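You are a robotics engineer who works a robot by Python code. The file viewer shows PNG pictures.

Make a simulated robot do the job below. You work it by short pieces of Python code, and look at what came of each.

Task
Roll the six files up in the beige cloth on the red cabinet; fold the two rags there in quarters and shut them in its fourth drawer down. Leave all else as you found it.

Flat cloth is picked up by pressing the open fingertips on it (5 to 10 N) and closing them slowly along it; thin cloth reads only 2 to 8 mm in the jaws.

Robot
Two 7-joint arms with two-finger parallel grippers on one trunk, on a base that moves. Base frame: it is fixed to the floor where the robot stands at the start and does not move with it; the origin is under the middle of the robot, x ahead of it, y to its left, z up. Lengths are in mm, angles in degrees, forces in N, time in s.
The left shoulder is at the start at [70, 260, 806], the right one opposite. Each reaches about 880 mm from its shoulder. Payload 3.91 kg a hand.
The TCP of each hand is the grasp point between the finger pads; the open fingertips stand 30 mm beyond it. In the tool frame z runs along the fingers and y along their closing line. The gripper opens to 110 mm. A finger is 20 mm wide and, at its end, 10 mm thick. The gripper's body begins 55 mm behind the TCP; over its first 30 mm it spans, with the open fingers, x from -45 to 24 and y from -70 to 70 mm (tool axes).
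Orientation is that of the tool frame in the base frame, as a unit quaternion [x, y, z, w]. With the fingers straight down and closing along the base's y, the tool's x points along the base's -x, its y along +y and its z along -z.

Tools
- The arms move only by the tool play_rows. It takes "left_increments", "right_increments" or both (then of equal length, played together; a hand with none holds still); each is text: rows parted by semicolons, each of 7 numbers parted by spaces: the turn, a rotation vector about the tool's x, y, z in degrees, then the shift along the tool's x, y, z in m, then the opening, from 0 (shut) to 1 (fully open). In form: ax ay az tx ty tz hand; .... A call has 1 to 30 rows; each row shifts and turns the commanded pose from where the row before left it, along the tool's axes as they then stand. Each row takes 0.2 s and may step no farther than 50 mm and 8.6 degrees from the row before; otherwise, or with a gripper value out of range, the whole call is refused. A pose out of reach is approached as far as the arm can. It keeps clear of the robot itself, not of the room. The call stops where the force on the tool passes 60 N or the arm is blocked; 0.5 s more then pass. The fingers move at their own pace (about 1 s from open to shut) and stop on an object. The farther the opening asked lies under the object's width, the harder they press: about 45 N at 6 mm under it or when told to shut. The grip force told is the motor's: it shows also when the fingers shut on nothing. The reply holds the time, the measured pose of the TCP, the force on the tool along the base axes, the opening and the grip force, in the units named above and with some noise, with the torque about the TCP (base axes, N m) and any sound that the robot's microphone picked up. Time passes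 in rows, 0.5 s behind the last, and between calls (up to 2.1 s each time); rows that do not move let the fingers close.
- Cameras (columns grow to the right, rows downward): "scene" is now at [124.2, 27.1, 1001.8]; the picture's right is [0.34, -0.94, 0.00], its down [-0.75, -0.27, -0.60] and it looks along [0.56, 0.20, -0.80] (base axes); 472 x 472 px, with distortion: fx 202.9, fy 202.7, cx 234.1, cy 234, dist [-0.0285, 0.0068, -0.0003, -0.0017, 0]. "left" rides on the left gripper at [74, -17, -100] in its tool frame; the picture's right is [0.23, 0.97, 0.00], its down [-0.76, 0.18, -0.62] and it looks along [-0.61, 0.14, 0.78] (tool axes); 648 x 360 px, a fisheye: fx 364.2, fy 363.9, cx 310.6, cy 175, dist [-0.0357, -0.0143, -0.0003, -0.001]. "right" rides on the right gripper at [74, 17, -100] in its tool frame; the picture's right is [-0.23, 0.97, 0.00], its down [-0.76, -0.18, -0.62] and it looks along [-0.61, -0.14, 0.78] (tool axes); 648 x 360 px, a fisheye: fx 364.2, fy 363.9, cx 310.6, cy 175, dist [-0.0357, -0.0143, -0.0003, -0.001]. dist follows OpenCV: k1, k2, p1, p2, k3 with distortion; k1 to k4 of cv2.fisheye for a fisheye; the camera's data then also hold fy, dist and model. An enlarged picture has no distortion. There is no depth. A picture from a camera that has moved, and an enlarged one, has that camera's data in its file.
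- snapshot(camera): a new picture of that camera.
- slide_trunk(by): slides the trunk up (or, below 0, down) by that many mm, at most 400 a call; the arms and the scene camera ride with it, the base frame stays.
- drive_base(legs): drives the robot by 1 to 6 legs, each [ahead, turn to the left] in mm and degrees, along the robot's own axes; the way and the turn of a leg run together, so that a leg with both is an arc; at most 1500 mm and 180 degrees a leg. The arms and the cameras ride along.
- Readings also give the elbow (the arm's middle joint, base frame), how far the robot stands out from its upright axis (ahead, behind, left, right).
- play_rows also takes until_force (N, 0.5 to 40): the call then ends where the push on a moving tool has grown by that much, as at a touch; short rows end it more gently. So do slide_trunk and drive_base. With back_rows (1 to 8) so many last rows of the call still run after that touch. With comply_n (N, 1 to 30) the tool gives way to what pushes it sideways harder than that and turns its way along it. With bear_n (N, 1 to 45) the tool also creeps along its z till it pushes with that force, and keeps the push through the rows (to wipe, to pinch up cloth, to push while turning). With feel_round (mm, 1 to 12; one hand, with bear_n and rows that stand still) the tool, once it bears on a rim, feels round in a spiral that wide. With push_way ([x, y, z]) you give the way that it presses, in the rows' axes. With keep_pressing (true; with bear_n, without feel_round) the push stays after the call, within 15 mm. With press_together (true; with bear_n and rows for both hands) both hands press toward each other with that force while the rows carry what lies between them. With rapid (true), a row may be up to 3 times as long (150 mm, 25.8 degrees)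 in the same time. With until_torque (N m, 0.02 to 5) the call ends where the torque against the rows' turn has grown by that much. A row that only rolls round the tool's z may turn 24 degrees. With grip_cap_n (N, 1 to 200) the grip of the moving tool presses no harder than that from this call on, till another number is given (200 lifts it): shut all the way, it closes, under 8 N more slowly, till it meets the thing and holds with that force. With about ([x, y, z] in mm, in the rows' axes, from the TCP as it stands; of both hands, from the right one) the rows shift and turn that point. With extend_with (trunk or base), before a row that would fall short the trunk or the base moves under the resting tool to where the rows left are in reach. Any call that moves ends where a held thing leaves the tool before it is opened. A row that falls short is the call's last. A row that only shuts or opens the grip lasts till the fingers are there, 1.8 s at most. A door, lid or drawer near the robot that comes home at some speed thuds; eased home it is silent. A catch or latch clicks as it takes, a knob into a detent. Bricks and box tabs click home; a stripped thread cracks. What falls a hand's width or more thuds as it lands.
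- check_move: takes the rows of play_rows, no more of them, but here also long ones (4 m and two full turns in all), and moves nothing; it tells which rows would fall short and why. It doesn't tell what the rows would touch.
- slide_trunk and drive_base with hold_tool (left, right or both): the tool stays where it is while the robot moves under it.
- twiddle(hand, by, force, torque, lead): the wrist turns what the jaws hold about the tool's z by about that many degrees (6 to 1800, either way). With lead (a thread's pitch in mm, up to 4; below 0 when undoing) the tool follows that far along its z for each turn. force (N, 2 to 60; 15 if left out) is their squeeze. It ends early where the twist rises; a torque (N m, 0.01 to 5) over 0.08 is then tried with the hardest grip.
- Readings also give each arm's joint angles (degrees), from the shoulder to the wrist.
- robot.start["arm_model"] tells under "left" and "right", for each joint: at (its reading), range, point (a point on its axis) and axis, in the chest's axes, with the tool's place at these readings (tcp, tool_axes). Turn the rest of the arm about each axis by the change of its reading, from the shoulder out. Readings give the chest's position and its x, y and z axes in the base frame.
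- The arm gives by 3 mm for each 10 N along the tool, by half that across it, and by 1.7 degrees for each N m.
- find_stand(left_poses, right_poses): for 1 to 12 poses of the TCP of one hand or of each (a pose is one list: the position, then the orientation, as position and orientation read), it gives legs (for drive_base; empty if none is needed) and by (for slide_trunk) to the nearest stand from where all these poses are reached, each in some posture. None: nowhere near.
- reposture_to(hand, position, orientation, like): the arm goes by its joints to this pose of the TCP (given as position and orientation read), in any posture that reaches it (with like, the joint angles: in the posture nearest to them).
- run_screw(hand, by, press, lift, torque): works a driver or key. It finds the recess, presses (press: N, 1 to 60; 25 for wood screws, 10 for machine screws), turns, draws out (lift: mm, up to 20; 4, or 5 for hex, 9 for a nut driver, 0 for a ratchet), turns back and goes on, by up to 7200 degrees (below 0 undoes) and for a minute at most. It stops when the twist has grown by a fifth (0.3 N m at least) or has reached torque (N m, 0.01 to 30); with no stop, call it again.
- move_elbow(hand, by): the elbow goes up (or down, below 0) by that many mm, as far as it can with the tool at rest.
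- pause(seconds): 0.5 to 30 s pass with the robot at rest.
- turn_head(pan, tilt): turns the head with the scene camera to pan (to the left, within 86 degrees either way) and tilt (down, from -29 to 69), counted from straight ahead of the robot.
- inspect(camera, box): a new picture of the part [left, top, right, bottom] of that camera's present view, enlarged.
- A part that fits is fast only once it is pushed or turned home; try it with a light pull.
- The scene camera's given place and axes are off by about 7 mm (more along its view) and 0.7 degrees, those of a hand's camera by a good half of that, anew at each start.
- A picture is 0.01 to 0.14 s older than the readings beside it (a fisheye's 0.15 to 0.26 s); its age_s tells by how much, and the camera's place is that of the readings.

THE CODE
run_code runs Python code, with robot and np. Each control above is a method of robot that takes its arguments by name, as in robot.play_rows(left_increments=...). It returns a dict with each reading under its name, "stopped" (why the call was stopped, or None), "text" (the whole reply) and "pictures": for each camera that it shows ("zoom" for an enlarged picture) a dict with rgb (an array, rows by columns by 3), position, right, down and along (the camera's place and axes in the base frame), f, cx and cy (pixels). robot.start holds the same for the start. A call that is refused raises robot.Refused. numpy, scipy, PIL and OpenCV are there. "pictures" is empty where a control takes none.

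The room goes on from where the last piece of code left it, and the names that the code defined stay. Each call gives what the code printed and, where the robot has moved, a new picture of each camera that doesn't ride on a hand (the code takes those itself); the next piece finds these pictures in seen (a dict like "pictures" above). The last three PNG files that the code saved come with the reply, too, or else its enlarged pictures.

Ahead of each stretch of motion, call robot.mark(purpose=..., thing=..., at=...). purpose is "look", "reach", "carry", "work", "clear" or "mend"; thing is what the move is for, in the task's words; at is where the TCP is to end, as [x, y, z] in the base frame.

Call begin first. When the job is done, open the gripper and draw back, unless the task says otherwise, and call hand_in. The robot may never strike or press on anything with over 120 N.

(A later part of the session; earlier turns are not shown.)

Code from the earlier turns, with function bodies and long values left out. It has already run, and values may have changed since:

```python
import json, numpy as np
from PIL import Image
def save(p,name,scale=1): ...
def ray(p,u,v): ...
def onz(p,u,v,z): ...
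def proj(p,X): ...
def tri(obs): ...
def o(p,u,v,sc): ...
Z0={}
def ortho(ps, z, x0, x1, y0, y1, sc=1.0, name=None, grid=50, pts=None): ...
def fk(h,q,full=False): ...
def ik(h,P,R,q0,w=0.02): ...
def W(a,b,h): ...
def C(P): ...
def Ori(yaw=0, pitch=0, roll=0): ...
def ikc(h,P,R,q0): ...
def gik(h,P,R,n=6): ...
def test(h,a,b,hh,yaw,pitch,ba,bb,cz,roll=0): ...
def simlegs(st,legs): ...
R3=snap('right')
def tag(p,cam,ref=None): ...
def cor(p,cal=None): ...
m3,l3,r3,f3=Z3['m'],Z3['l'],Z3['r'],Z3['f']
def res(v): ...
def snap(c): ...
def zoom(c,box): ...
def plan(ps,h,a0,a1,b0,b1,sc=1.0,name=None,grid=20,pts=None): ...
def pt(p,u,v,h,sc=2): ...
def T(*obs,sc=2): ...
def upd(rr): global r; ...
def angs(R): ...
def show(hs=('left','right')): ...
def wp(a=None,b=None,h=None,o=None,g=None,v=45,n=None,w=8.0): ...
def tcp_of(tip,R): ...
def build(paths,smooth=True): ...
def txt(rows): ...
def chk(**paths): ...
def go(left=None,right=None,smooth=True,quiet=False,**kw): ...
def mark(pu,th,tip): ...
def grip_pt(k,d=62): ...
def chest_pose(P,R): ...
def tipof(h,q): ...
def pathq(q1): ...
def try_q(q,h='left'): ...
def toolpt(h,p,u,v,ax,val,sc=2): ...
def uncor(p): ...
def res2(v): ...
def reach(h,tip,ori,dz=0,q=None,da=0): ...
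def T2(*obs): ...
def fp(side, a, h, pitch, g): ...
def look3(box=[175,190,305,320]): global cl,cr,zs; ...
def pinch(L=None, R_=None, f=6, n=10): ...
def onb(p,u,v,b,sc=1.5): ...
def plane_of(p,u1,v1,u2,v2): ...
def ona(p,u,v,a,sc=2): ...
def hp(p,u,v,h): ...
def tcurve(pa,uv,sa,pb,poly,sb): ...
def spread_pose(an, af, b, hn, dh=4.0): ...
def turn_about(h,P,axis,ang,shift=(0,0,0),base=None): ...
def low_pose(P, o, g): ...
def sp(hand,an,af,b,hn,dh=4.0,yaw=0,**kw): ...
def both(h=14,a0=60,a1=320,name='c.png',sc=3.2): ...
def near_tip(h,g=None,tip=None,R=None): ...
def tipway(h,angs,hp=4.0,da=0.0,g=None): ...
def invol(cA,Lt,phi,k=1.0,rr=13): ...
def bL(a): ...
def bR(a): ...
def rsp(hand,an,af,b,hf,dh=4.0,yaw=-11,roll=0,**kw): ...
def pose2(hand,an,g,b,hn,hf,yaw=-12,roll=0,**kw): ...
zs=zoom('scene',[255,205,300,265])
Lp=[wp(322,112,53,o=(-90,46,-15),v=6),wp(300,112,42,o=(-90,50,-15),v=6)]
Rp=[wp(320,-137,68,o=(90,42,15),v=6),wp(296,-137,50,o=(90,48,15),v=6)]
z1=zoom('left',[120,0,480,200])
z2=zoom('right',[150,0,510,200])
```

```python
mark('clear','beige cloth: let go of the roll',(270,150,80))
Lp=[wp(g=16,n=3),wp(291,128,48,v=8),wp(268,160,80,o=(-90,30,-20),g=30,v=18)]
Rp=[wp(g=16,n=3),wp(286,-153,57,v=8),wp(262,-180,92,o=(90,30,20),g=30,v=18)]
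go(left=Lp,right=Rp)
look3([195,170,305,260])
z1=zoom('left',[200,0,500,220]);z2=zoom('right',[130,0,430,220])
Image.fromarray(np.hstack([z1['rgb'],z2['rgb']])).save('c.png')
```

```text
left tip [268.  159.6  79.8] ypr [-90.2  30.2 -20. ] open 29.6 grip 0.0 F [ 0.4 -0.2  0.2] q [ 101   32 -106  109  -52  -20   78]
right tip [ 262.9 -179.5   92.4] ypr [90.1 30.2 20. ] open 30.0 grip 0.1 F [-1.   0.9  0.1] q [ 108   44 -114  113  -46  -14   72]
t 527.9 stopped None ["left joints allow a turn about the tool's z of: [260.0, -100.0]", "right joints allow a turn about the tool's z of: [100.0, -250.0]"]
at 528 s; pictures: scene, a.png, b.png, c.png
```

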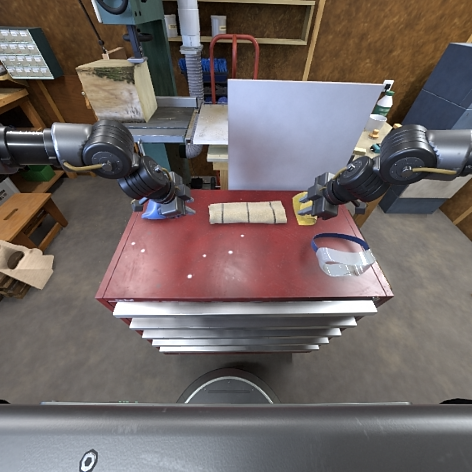

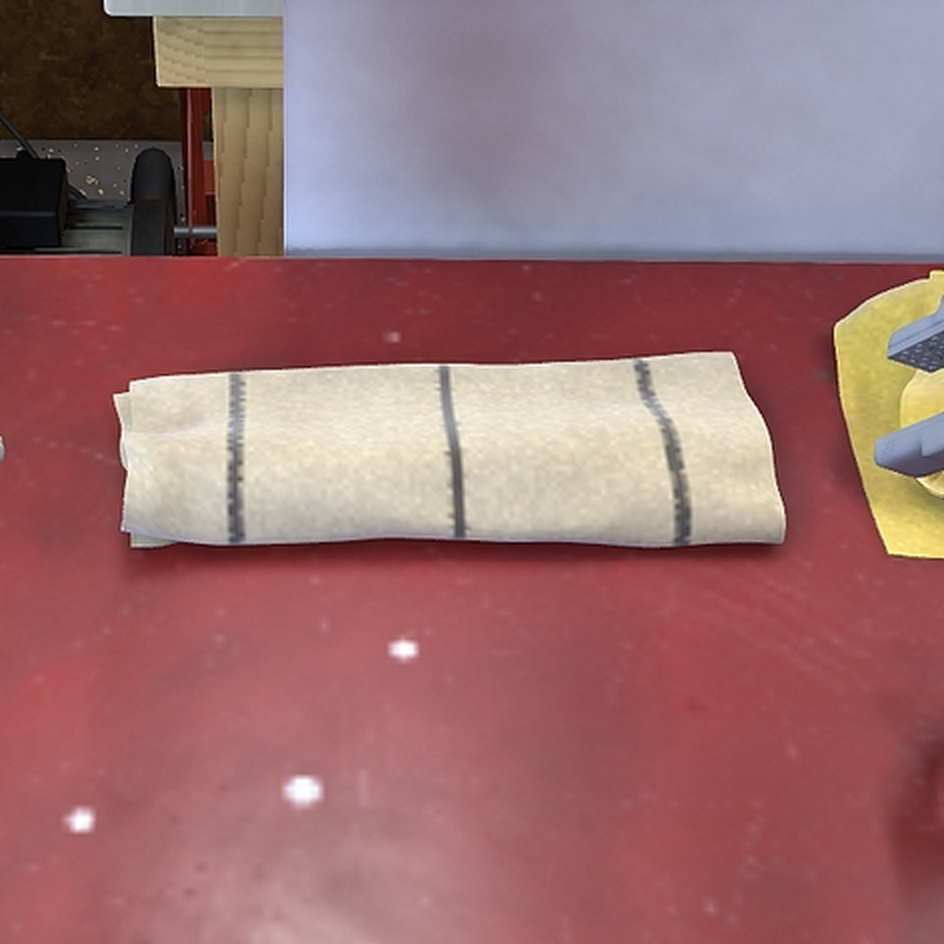

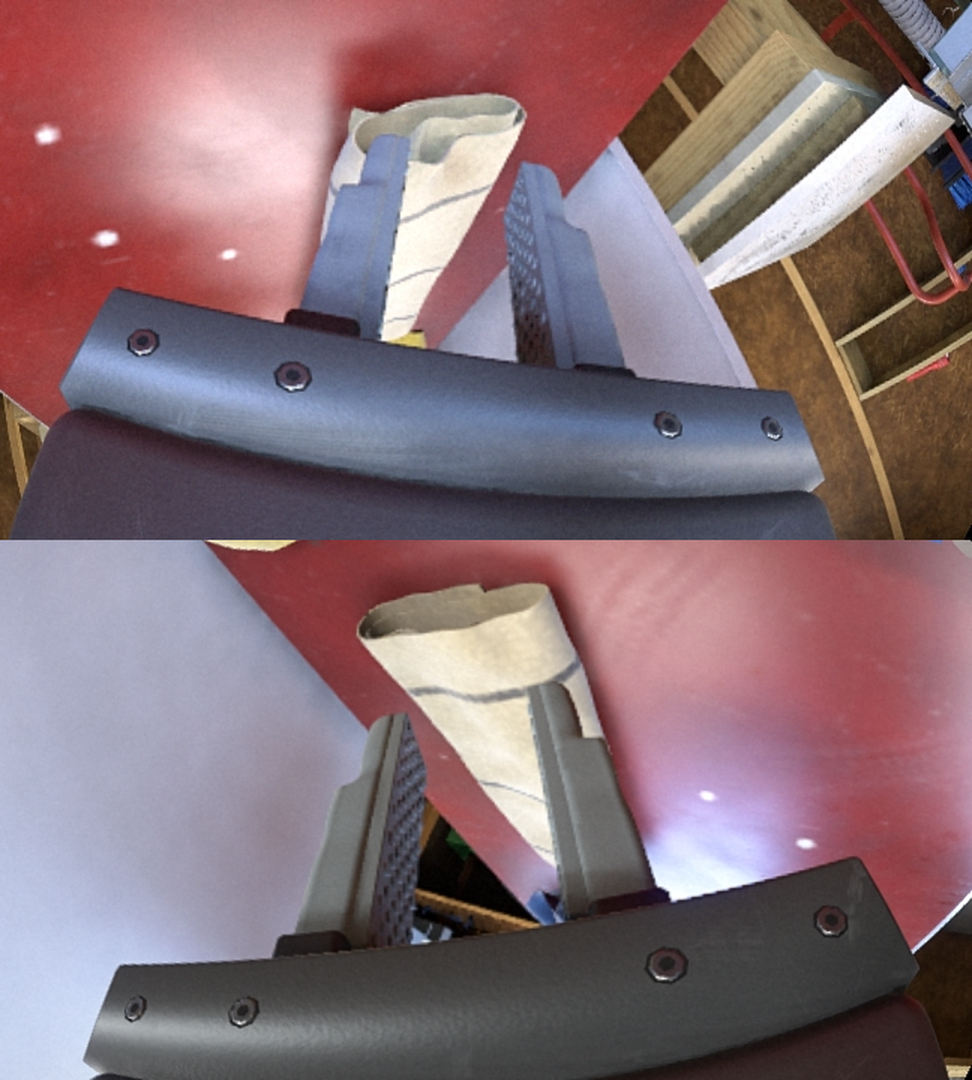

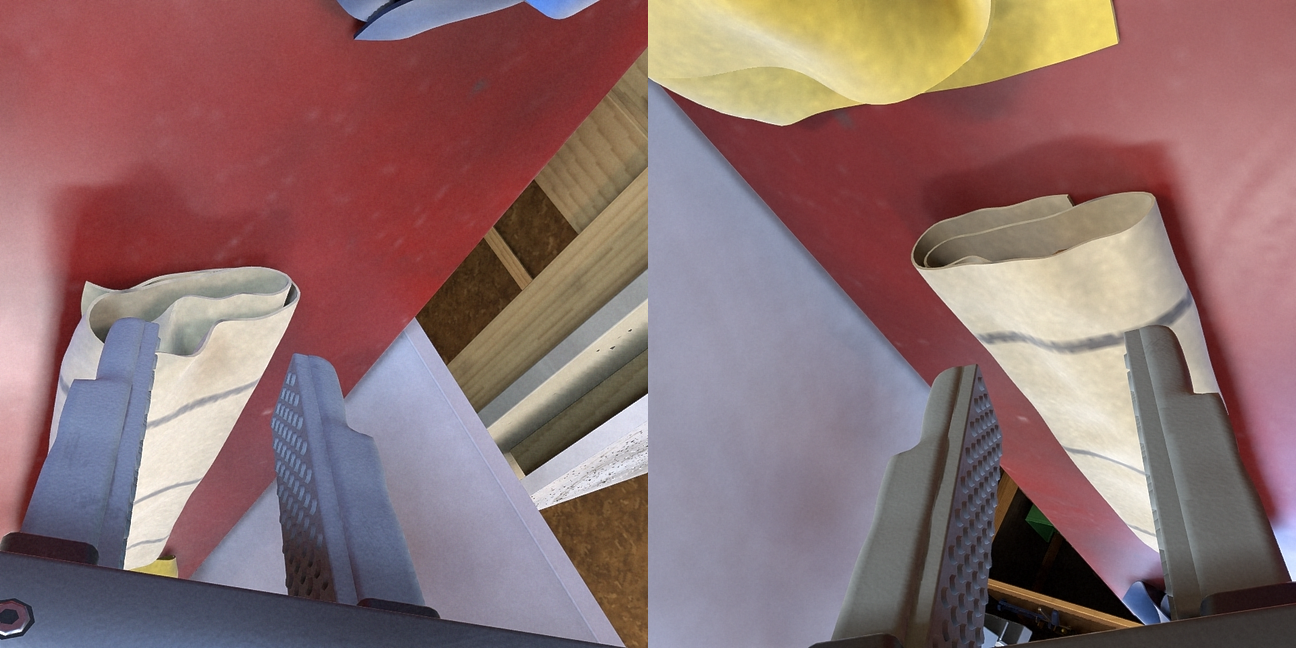

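```python
zl1=zoom('left',[222,45,362,135]);zr1=zoom('right',[228,15,388,105])
A=Image.fromarray(zl1['rgb']).resize((1200,1200),Image.LANCZOS).crop((0,250,1200,950));B=Image.fromarray(zr1['rgb']).resize((1200,1200),Image.LANCZOS).crop((0,250,1200,850))
Image.fromarray(np.vstack([np.array(A),np.array(B)])).save('a.png')
plan(zs,15,220,420,-200,160,2.6,'b.png')
```

```text
at 528 s; pictures: a.png, b.png
```

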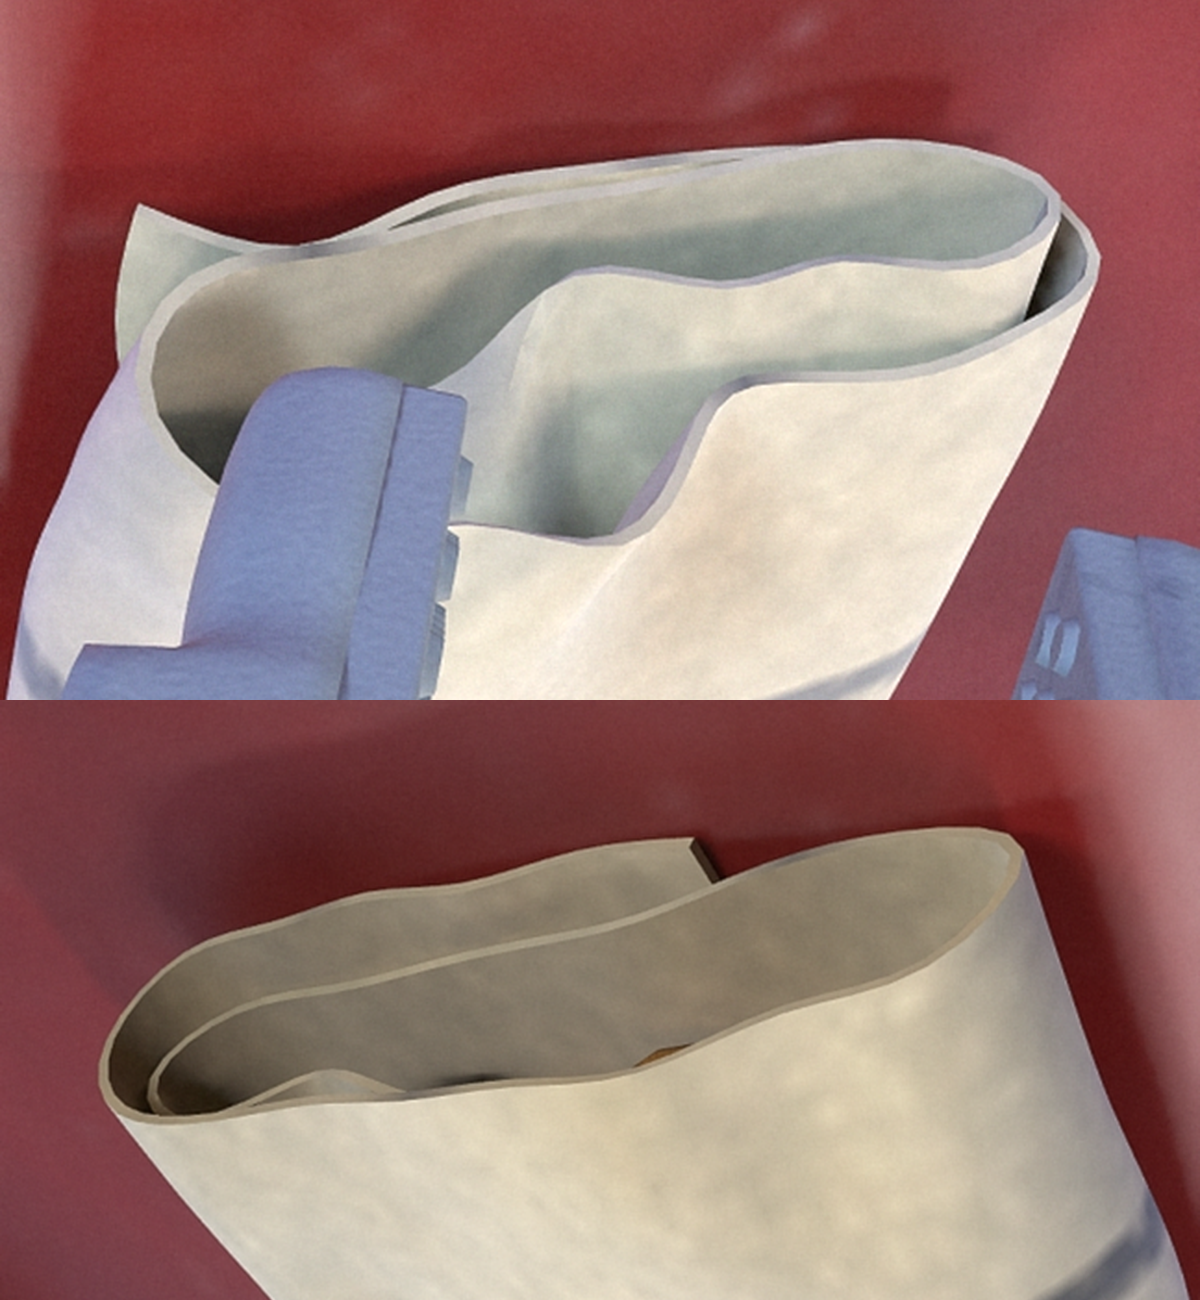

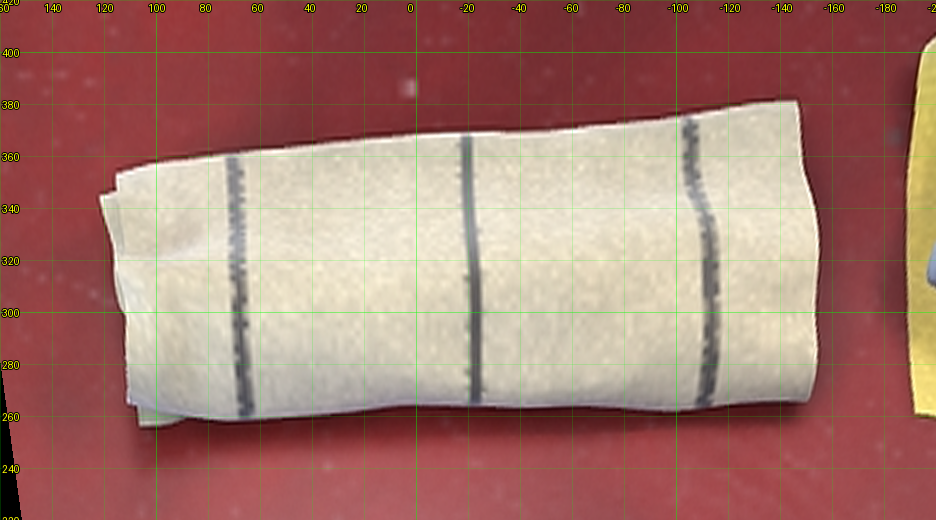

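```python
import pickle
print(len(seen))
mark('reach','yellow rag: its flat corner',(280,-208,30))
Lp=[wp(215,205,130,o=(-90,20,-10),g=40,v=30)];Rp=[wp(235,-190,135,o=(100,20,0),g=40,v=30)]
go(left=Lp,right=Rp)
zy=zoom('scene',[285,180,345,235]);zb=zoom('scene',[135,180,195,235])
Image.fromarray(np.hstack([zb['rgb'],zy['rgb']])).resize((1400,700),Image.LANCZOS).save('a.png')
z1=zoom('left',[200,0,640,200]);z2=zoom('right',[0,0,440,200])
Image.fromarray(np.hstack([z1['rgb'],z2['rgb']])).save('b.png')
```

```text
1
left tip [215.2 203.8 129.5] ypr [-89.7  20.2  -9.7] open 40.6 grip 0.1 F [ 0.2 -0.3  0.1] q [ 112   32 -105  114  -68   -3   83]
right tip [ 235.  -190.6  134. ] ypr [100.2  19.7   0.2] open 40.8 grip 0.0 F [-0.9  1.  -0.2] q [ 120   30 -118  110  -66    1   68]
t 529.9 stopped None ["left joints allow a turn about the tool's z of: [260.0, -90.0]", "right joints allow a turn about the tool's z of: [100.0, -240.0]"]
at 530 s; pictures: scene, a.png, b.png
```

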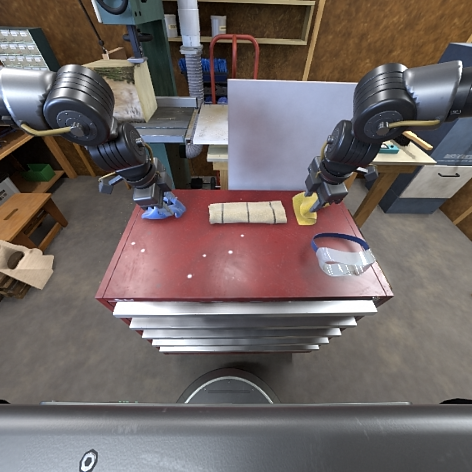

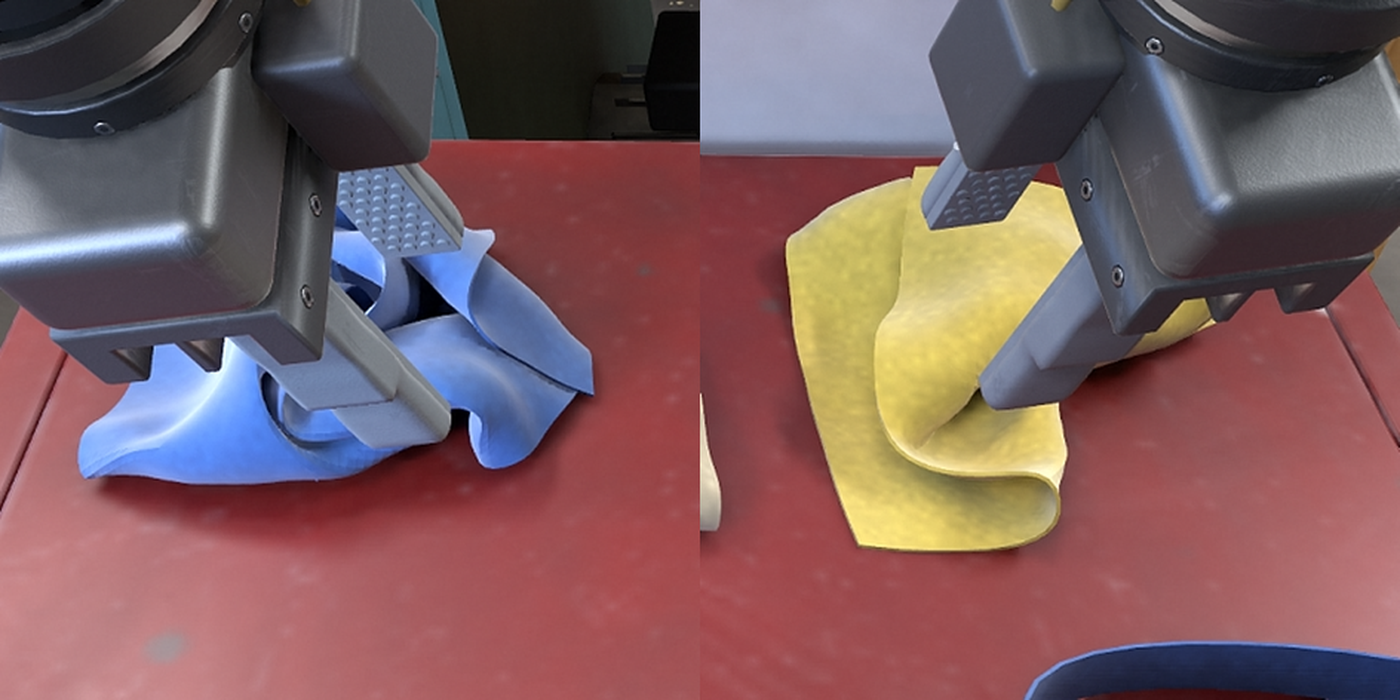

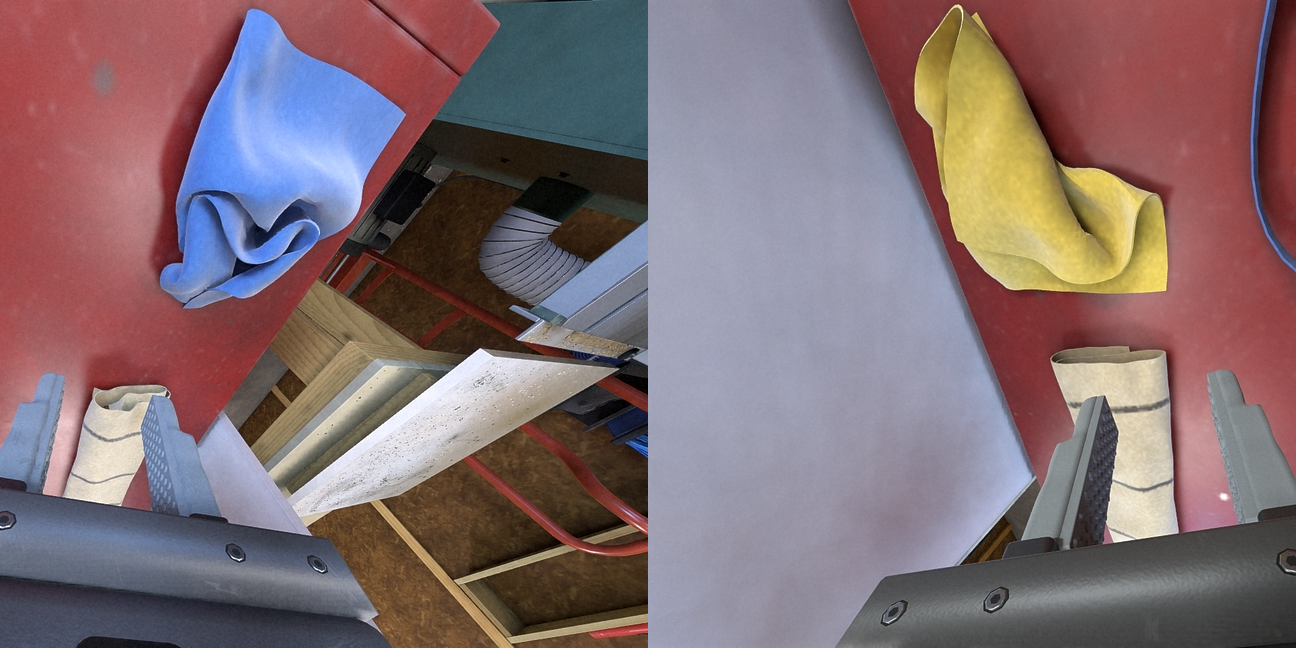

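```python
s=700/472
print('A',T2((zy,158,546,s),(z2,519,292,1)))
print('B',T2((zy,213,167,s),(z2,310,241,1)))
print('lowL',T2((zy,87,241,s),(z2,358,289,1)))
zz=zoom('right',[60,0,330,170]);save(zz,'a.png',1.6)
cr=snap('right');print(cr['position'],C(cr['position']))
plan([z2],3,240,480,-380,-160,3.6,'b.png')
```

```text
A ([273.9, -198.3, 0.4], [0.2, 0.2])
B ([416.2, -235.7, 33.2], [0.5, 0.5])
lowL ([409.3, -198.5, 7.6], [0.4, 0.4])
[ 742.4  -38.3 1133.2] [ 190.5 -264.9  248.4]
at 530 s; pictures: a.png, b.png
```

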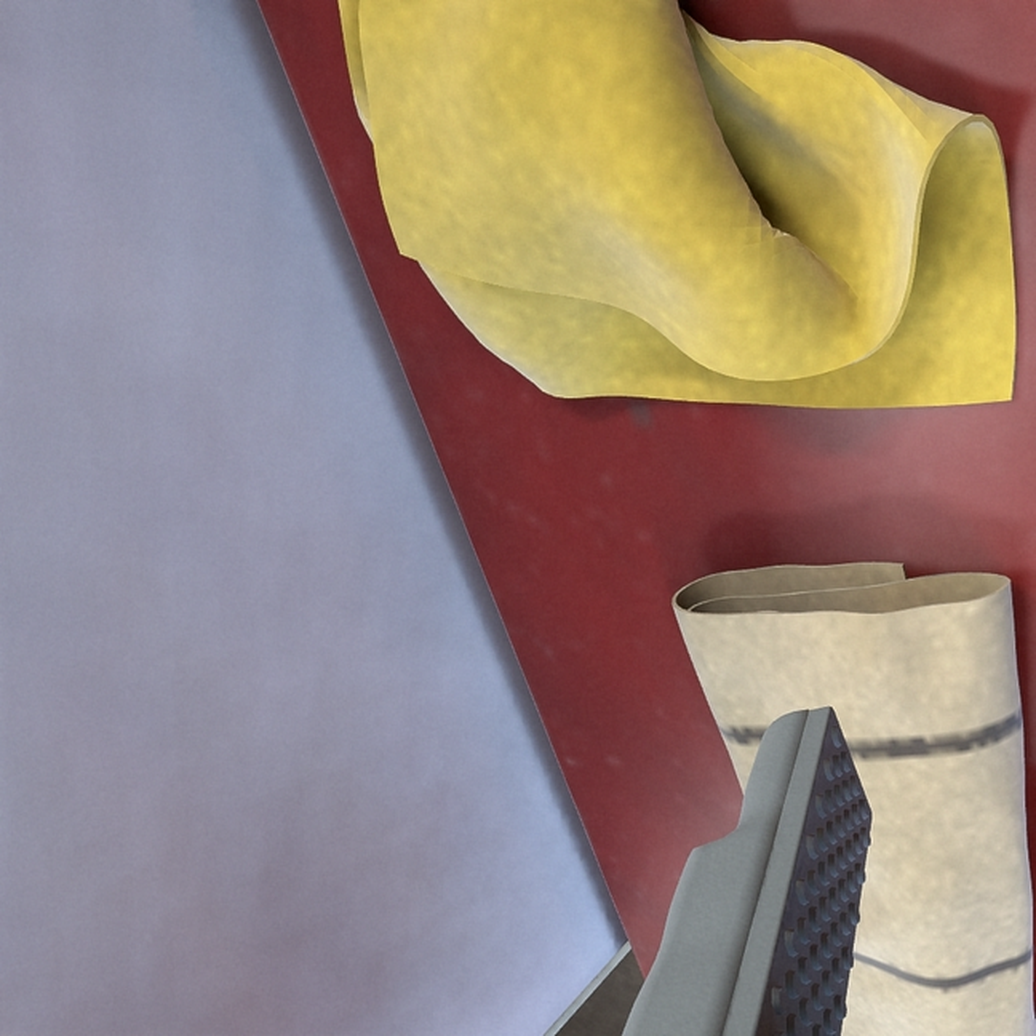

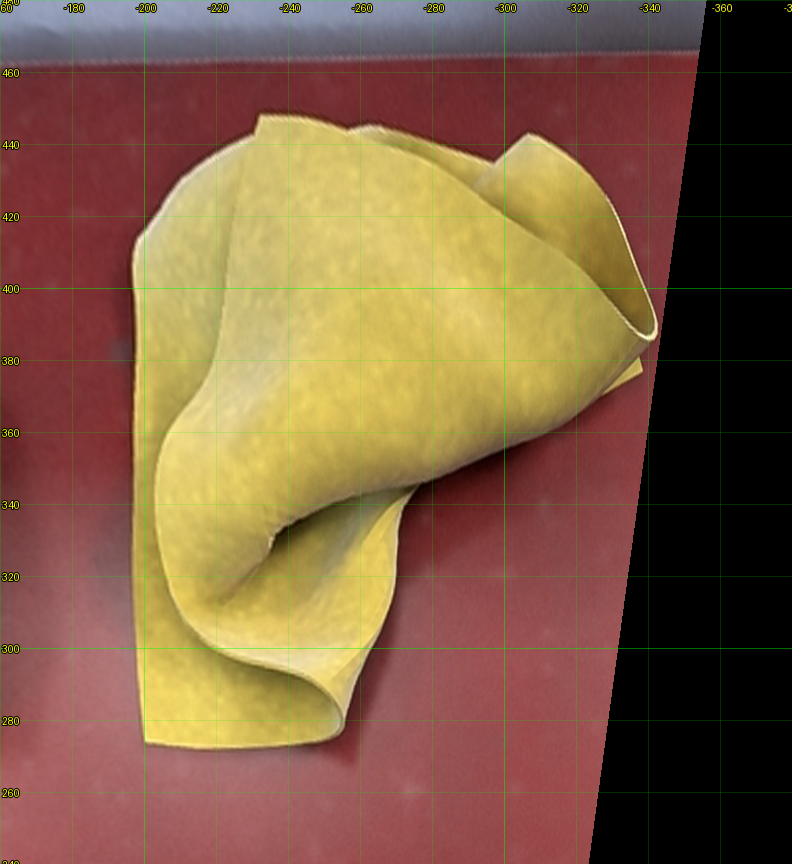

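```python
show()
s=snap('scene'); save(s,'a.png',2)
cl=snap('left'); cr=snap('right')
save(cl,'b.png',2); save(cr,'c.png',2)
import inspect as _i
```

```text
left tip [215.2 203.8 129.5] ypr [-89.7  20.2  -9.7] open 40.6 grip 0.1 F [ 0.2 -0.3  0.1] q [ 112   32 -105  114  -68   -3   83]
right tip [ 235.  -190.6  134. ] ypr [100.2  19.7   0.2] open 40.8 grip 0.0 F [-0.9  1.  -0.2] q [ 120   30 -118  110  -66    1   68]
t 529.9 stopped None ["left joints allow a turn about the tool's z of: [260.0, -90.0]", "right joints allow a turn about the tool's z of: [100.0, -240.0]"]
at 530 s; pictures: a.png, b.png, c.png
```

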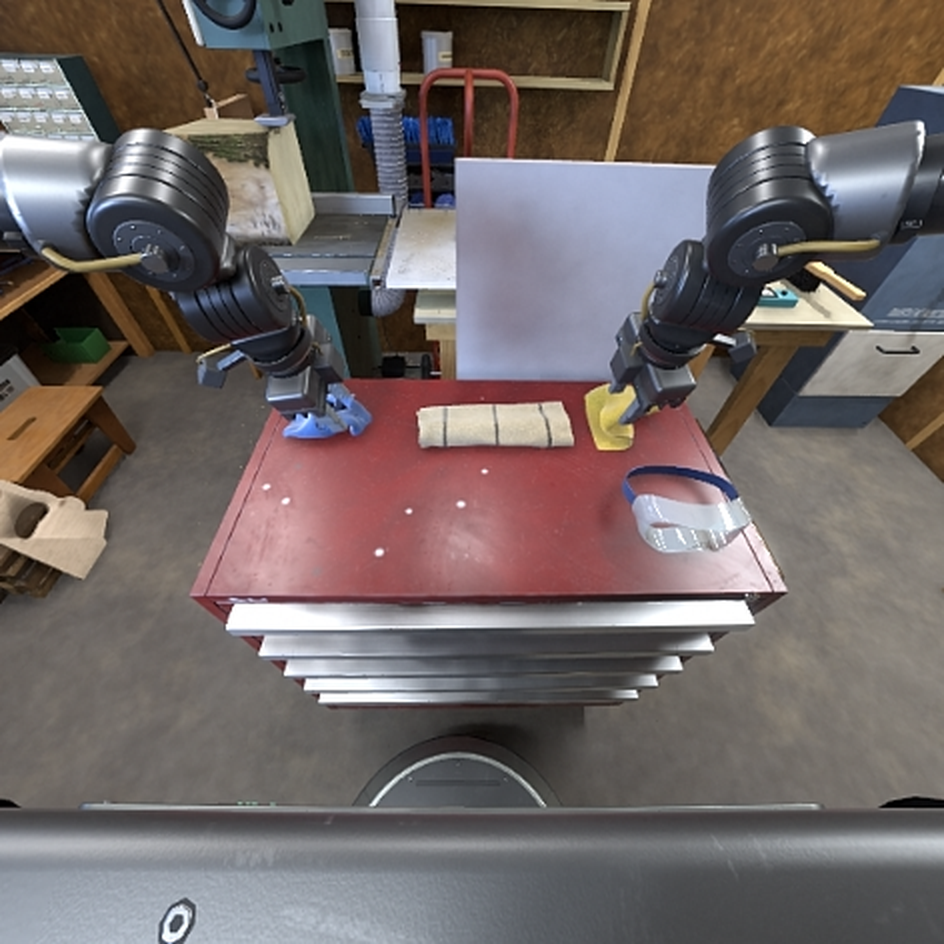

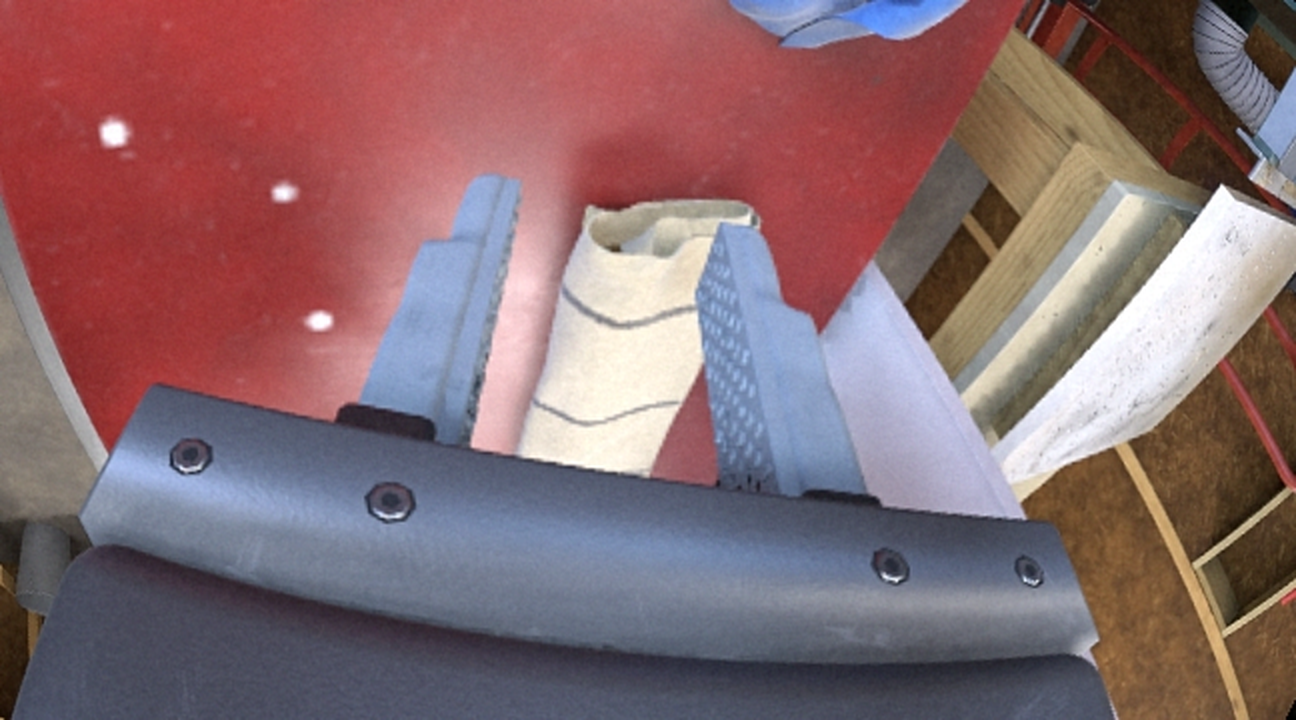

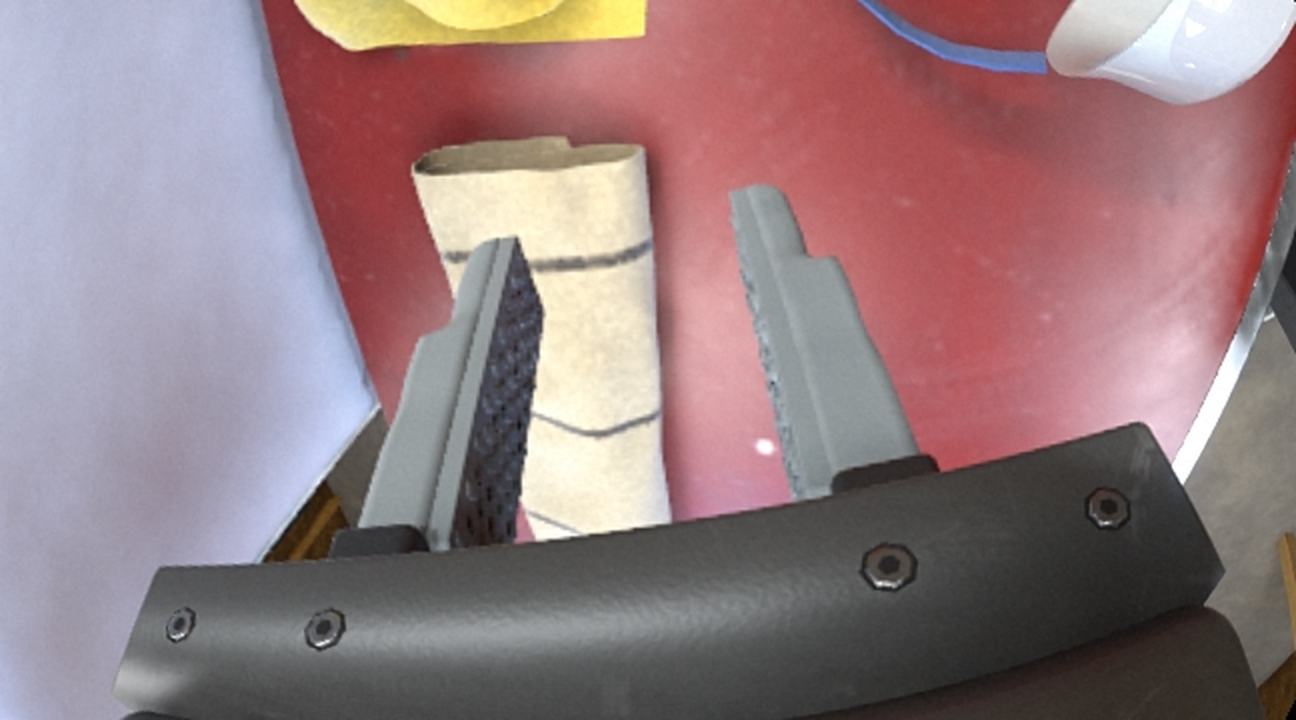

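```python
zy=zoom('scene',[275,175,355,245]);save(zy,'a.png',2)
zb=zoom('scene',[125,170,205,240]);save(zb,'b.png',2)
print(zy['rgb'].shape)
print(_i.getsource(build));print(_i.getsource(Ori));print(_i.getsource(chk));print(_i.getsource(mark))
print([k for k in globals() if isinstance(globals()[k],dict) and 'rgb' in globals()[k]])
```

```text
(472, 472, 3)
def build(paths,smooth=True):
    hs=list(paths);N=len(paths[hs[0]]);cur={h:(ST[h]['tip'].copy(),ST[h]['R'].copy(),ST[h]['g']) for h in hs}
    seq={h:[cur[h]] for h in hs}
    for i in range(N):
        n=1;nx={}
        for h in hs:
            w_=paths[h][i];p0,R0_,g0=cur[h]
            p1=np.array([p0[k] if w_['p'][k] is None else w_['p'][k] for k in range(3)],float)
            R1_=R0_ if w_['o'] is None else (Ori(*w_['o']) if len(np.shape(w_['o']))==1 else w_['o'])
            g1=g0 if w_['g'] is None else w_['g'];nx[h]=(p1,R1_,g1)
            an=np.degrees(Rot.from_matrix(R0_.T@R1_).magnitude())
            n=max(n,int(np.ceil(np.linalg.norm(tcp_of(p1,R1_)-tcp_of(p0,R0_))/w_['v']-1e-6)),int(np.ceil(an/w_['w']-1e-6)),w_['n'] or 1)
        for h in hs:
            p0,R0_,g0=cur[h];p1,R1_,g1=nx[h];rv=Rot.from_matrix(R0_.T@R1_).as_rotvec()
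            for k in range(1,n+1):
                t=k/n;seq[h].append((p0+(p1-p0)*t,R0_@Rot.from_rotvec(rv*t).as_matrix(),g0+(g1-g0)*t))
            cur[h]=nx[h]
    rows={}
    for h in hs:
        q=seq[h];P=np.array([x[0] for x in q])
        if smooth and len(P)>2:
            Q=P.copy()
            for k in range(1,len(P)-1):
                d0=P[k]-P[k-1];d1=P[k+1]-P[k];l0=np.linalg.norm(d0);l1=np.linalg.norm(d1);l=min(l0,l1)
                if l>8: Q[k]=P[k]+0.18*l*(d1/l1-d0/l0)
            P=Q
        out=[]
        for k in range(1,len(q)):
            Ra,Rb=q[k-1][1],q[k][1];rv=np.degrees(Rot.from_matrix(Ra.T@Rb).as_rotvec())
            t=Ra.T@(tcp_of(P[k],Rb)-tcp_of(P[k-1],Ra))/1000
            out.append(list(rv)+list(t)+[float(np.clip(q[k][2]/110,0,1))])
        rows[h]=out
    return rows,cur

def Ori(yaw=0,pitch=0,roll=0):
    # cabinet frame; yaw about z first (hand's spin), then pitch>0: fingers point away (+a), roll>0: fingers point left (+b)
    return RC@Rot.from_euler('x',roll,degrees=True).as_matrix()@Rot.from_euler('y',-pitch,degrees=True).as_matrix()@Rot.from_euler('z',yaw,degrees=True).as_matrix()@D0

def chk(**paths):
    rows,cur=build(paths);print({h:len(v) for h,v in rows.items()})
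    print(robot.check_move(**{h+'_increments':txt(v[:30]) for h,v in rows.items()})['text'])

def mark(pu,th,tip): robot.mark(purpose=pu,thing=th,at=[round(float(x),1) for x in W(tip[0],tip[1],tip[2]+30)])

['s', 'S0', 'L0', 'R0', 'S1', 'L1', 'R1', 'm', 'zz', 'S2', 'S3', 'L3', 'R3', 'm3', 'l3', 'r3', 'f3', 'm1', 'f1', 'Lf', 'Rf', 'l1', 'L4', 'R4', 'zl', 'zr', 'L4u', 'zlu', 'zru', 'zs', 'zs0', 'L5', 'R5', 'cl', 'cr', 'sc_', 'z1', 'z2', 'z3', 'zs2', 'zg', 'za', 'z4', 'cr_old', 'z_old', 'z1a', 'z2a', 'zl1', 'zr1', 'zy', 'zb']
at 530 s; pictures: a.png, b.png
```

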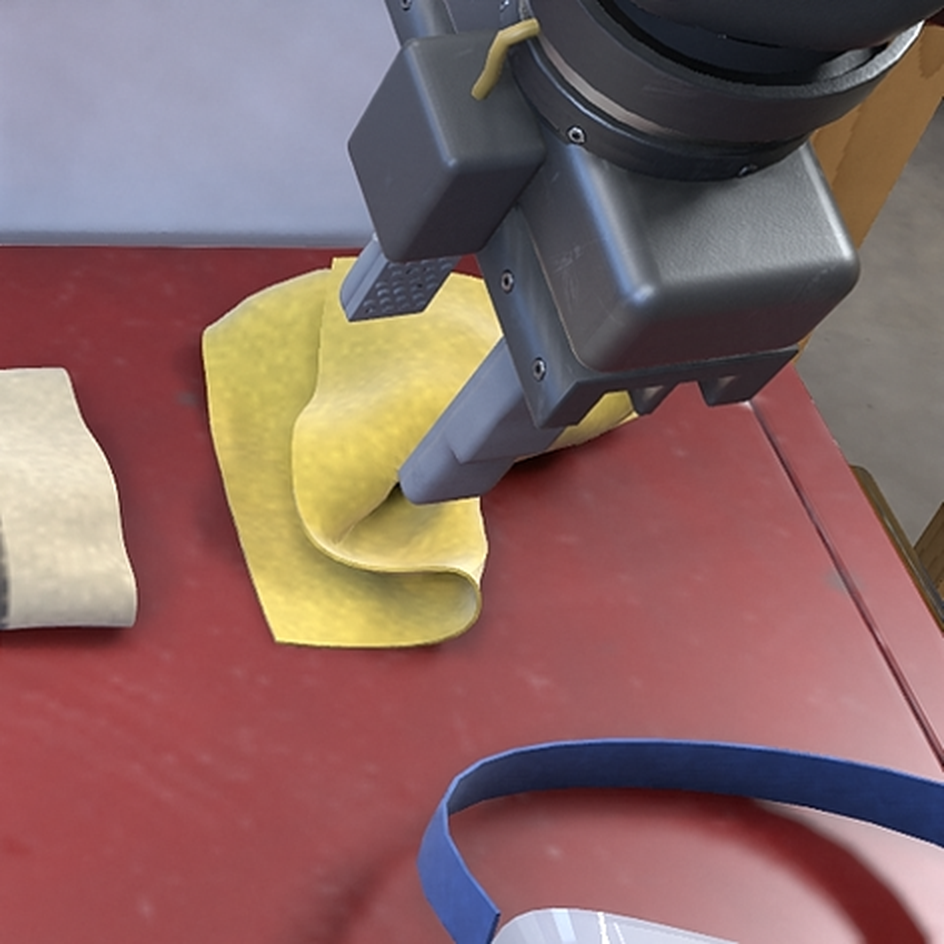

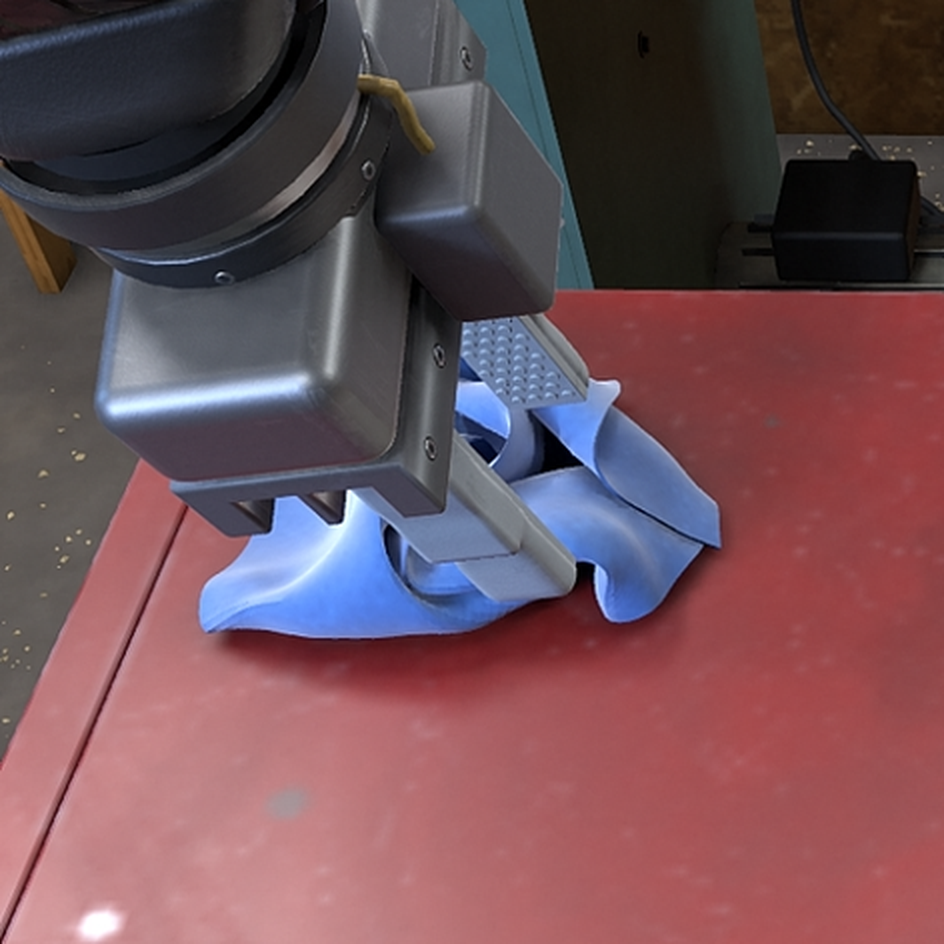

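```python
names=[k for k in globals() if isinstance(globals()[k],dict) and 'rgb' in globals()[k]]
def vis(p,P):
    try:
        uv=proj(p,np.array([P]))[0]
    except Exception as e: return None
    h,w=p['rgb'].shape[:2]
    d=np.dot(P-np.array(p['position']),p['along'])
    return uv.round(0) if (0<uv[0]<w and 0<uv[1]<h and d>0) else None
for k in names:
    p=globals()[k]
    print(k,C(np.array(p['position'])).round(0),round(p['f']),'Y',vis(p,W(330,-250,20)),'B',vis(p,W(340,270,20)))
print(type(Z0), Z0.keys() if isinstance(Z0,dict) else len(Z0))
```

```text
s [-209.   29.  510.] 203 Y [311. 210.] B [167. 205.]
S0 [-417. -135.  117.] 203 Y [350.  34.] B [161.  24.]
L0 [-211.  179.  -21.] 364 Y None B None
R0 [-162. -179. -123.] 364 Y None B None
S1 [-417. -134.  517.] 203 Y [306. 169.] B [187. 151.]
L1 [-211.  180.  378.] 364 Y [ 64. 252.] B [323. 293.]
R1 [-162. -179.  277.] 364 Y [374. 323.] B [644. 229.]
m [-417. -134.  517.] 862 Y None B [29. 69.]
zz [ 190. -265.  248.] 628 Y [455. 103.] B None
S2 [-460.  -65.  545.] 203 Y None B [391. 255.]
S3 [-214.   31.  522.] 203 Y [312. 208.] B [170. 206.]
L3 [-52. 392. 379.] 364 Y None B [167. 210.]
R3 [ 36.  43. 277.] 364 Y [140. 263.] B [554. 202.]
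m3 [-214.   31.  522.] 793 Y None B None
l3 [-214.   31.  522.] 788 Y None B [296. 102.]
r3 [-214.   31.  522.] 745 Y [157. 109.] B None
f3 [-214.   31.  522.] 1179 Y None B None
m1 [-417. -134.  517.] 862 Y None B [29. 69.]
f1 [-417. -134.  517.] 1577 Y None B [444.   9.]
Lf [-211.  180.  378.] 1113 Y None B None
Rf [-162. -179.  277.] 1425 Y None B None
l1 [-417. -134.  517.] 945 Y None B [315. 101.]
L4 [207. 280. 177.] 364 Y None B None
R4 [ 271. -157.  188.] 364 Y None B None
zl [124. 158. 178.] 1221 Y None B None
zr [  79. -167.  192.] 686 Y None B None
L4u [203. 280. 172.] 364 Y None B None
zlu [203. 280. 172.] 1403 Y None B None
zru [ 273. -160.  191.] 1240 Y None B None
zs [-209.   29.  511.] 865 Y None B None
zs0 [-210.   29.  512.] 792 Y None B None
L5 [214. 188. 183.] 364 Y None B None
R5 [ 206. -166.  175.] 364 Y None B None
cl [156. 300. 235.] 364 Y [275. 282.] B None
cr [ 190. -265.  248.] 364 Y None B [290. 332.]
sc_ [-209.   29.  512.] 203 Y [311. 210.] B [167. 205.]
z1 [156. 300. 235.] 313 Y [ 77. 546.] B [249. 229.]
z2 [ 190. -265.  248.] 343 Y [421. 210.] B [485. 609.]
z3 [295. 150. 204.] 952 Y None B None
zs2 [-209.   30.  511.] 728 Y [439.  72.] B None
zg [-209.   29.  510.] 978 Y [104.   2.] B None
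za [-209.   29.  511.] 728 Y None B None
z4 [-209.   29.  511.] 2383 Y None B None
cr_old [ 151. -158.  126.] 364 Y None B None
z_old [ 151. -158.  126.] 487 Y None B None
z1a [258. 134. 134.] 632 Y None B None
z2a [ 192. -154.  129.] 520 Y None B None
zl1 [190. 269. 155.] 1576 Y None B None
zr1 [ 187. -281.  160.] 1339 Y None B None
zy [-209.   29.  510.] 1173 Y [212. 235.] B None
zb [-209.   29.  510.] 1187 Y None B [247. 234.]
<class 'dict'> dict_keys(['hl', 'hr', 't1', 't2', 't3', 't4', 't5', 'tr', 'h2'])
at 530 s; pictures: none, as the robot has not moved
```

```python
save(zz,'a.png',1.5)
def crop(p,c,rad,sc):
    u,v=[int(x) for x in c];im=Image.fromarray(p['rgb']).crop((u-rad,v-rad,u+rad,v+rad)).resize((2*rad*sc,2*rad*sc),Image.LANCZOS);return np.array(im)
A_=np.hstack([crop(R3,(140,263),70,4),crop(cl,(275,282),70,4)])
Image.fromarray(A_).save('b.png')
Image.fromarray(np.hstack([np.array(Image.fromarray(r3['rgb']).crop((60,20,260,220)).resize((700,700),Image.LANCZOS)),np.array(Image.fromarray(l3['rgb']).crop((196,2,396,202)).resize((700,700),Image.LANCZOS))])).save('c.png')
```

```text
at 530 s; pictures: a.png, b.png, c.png
```

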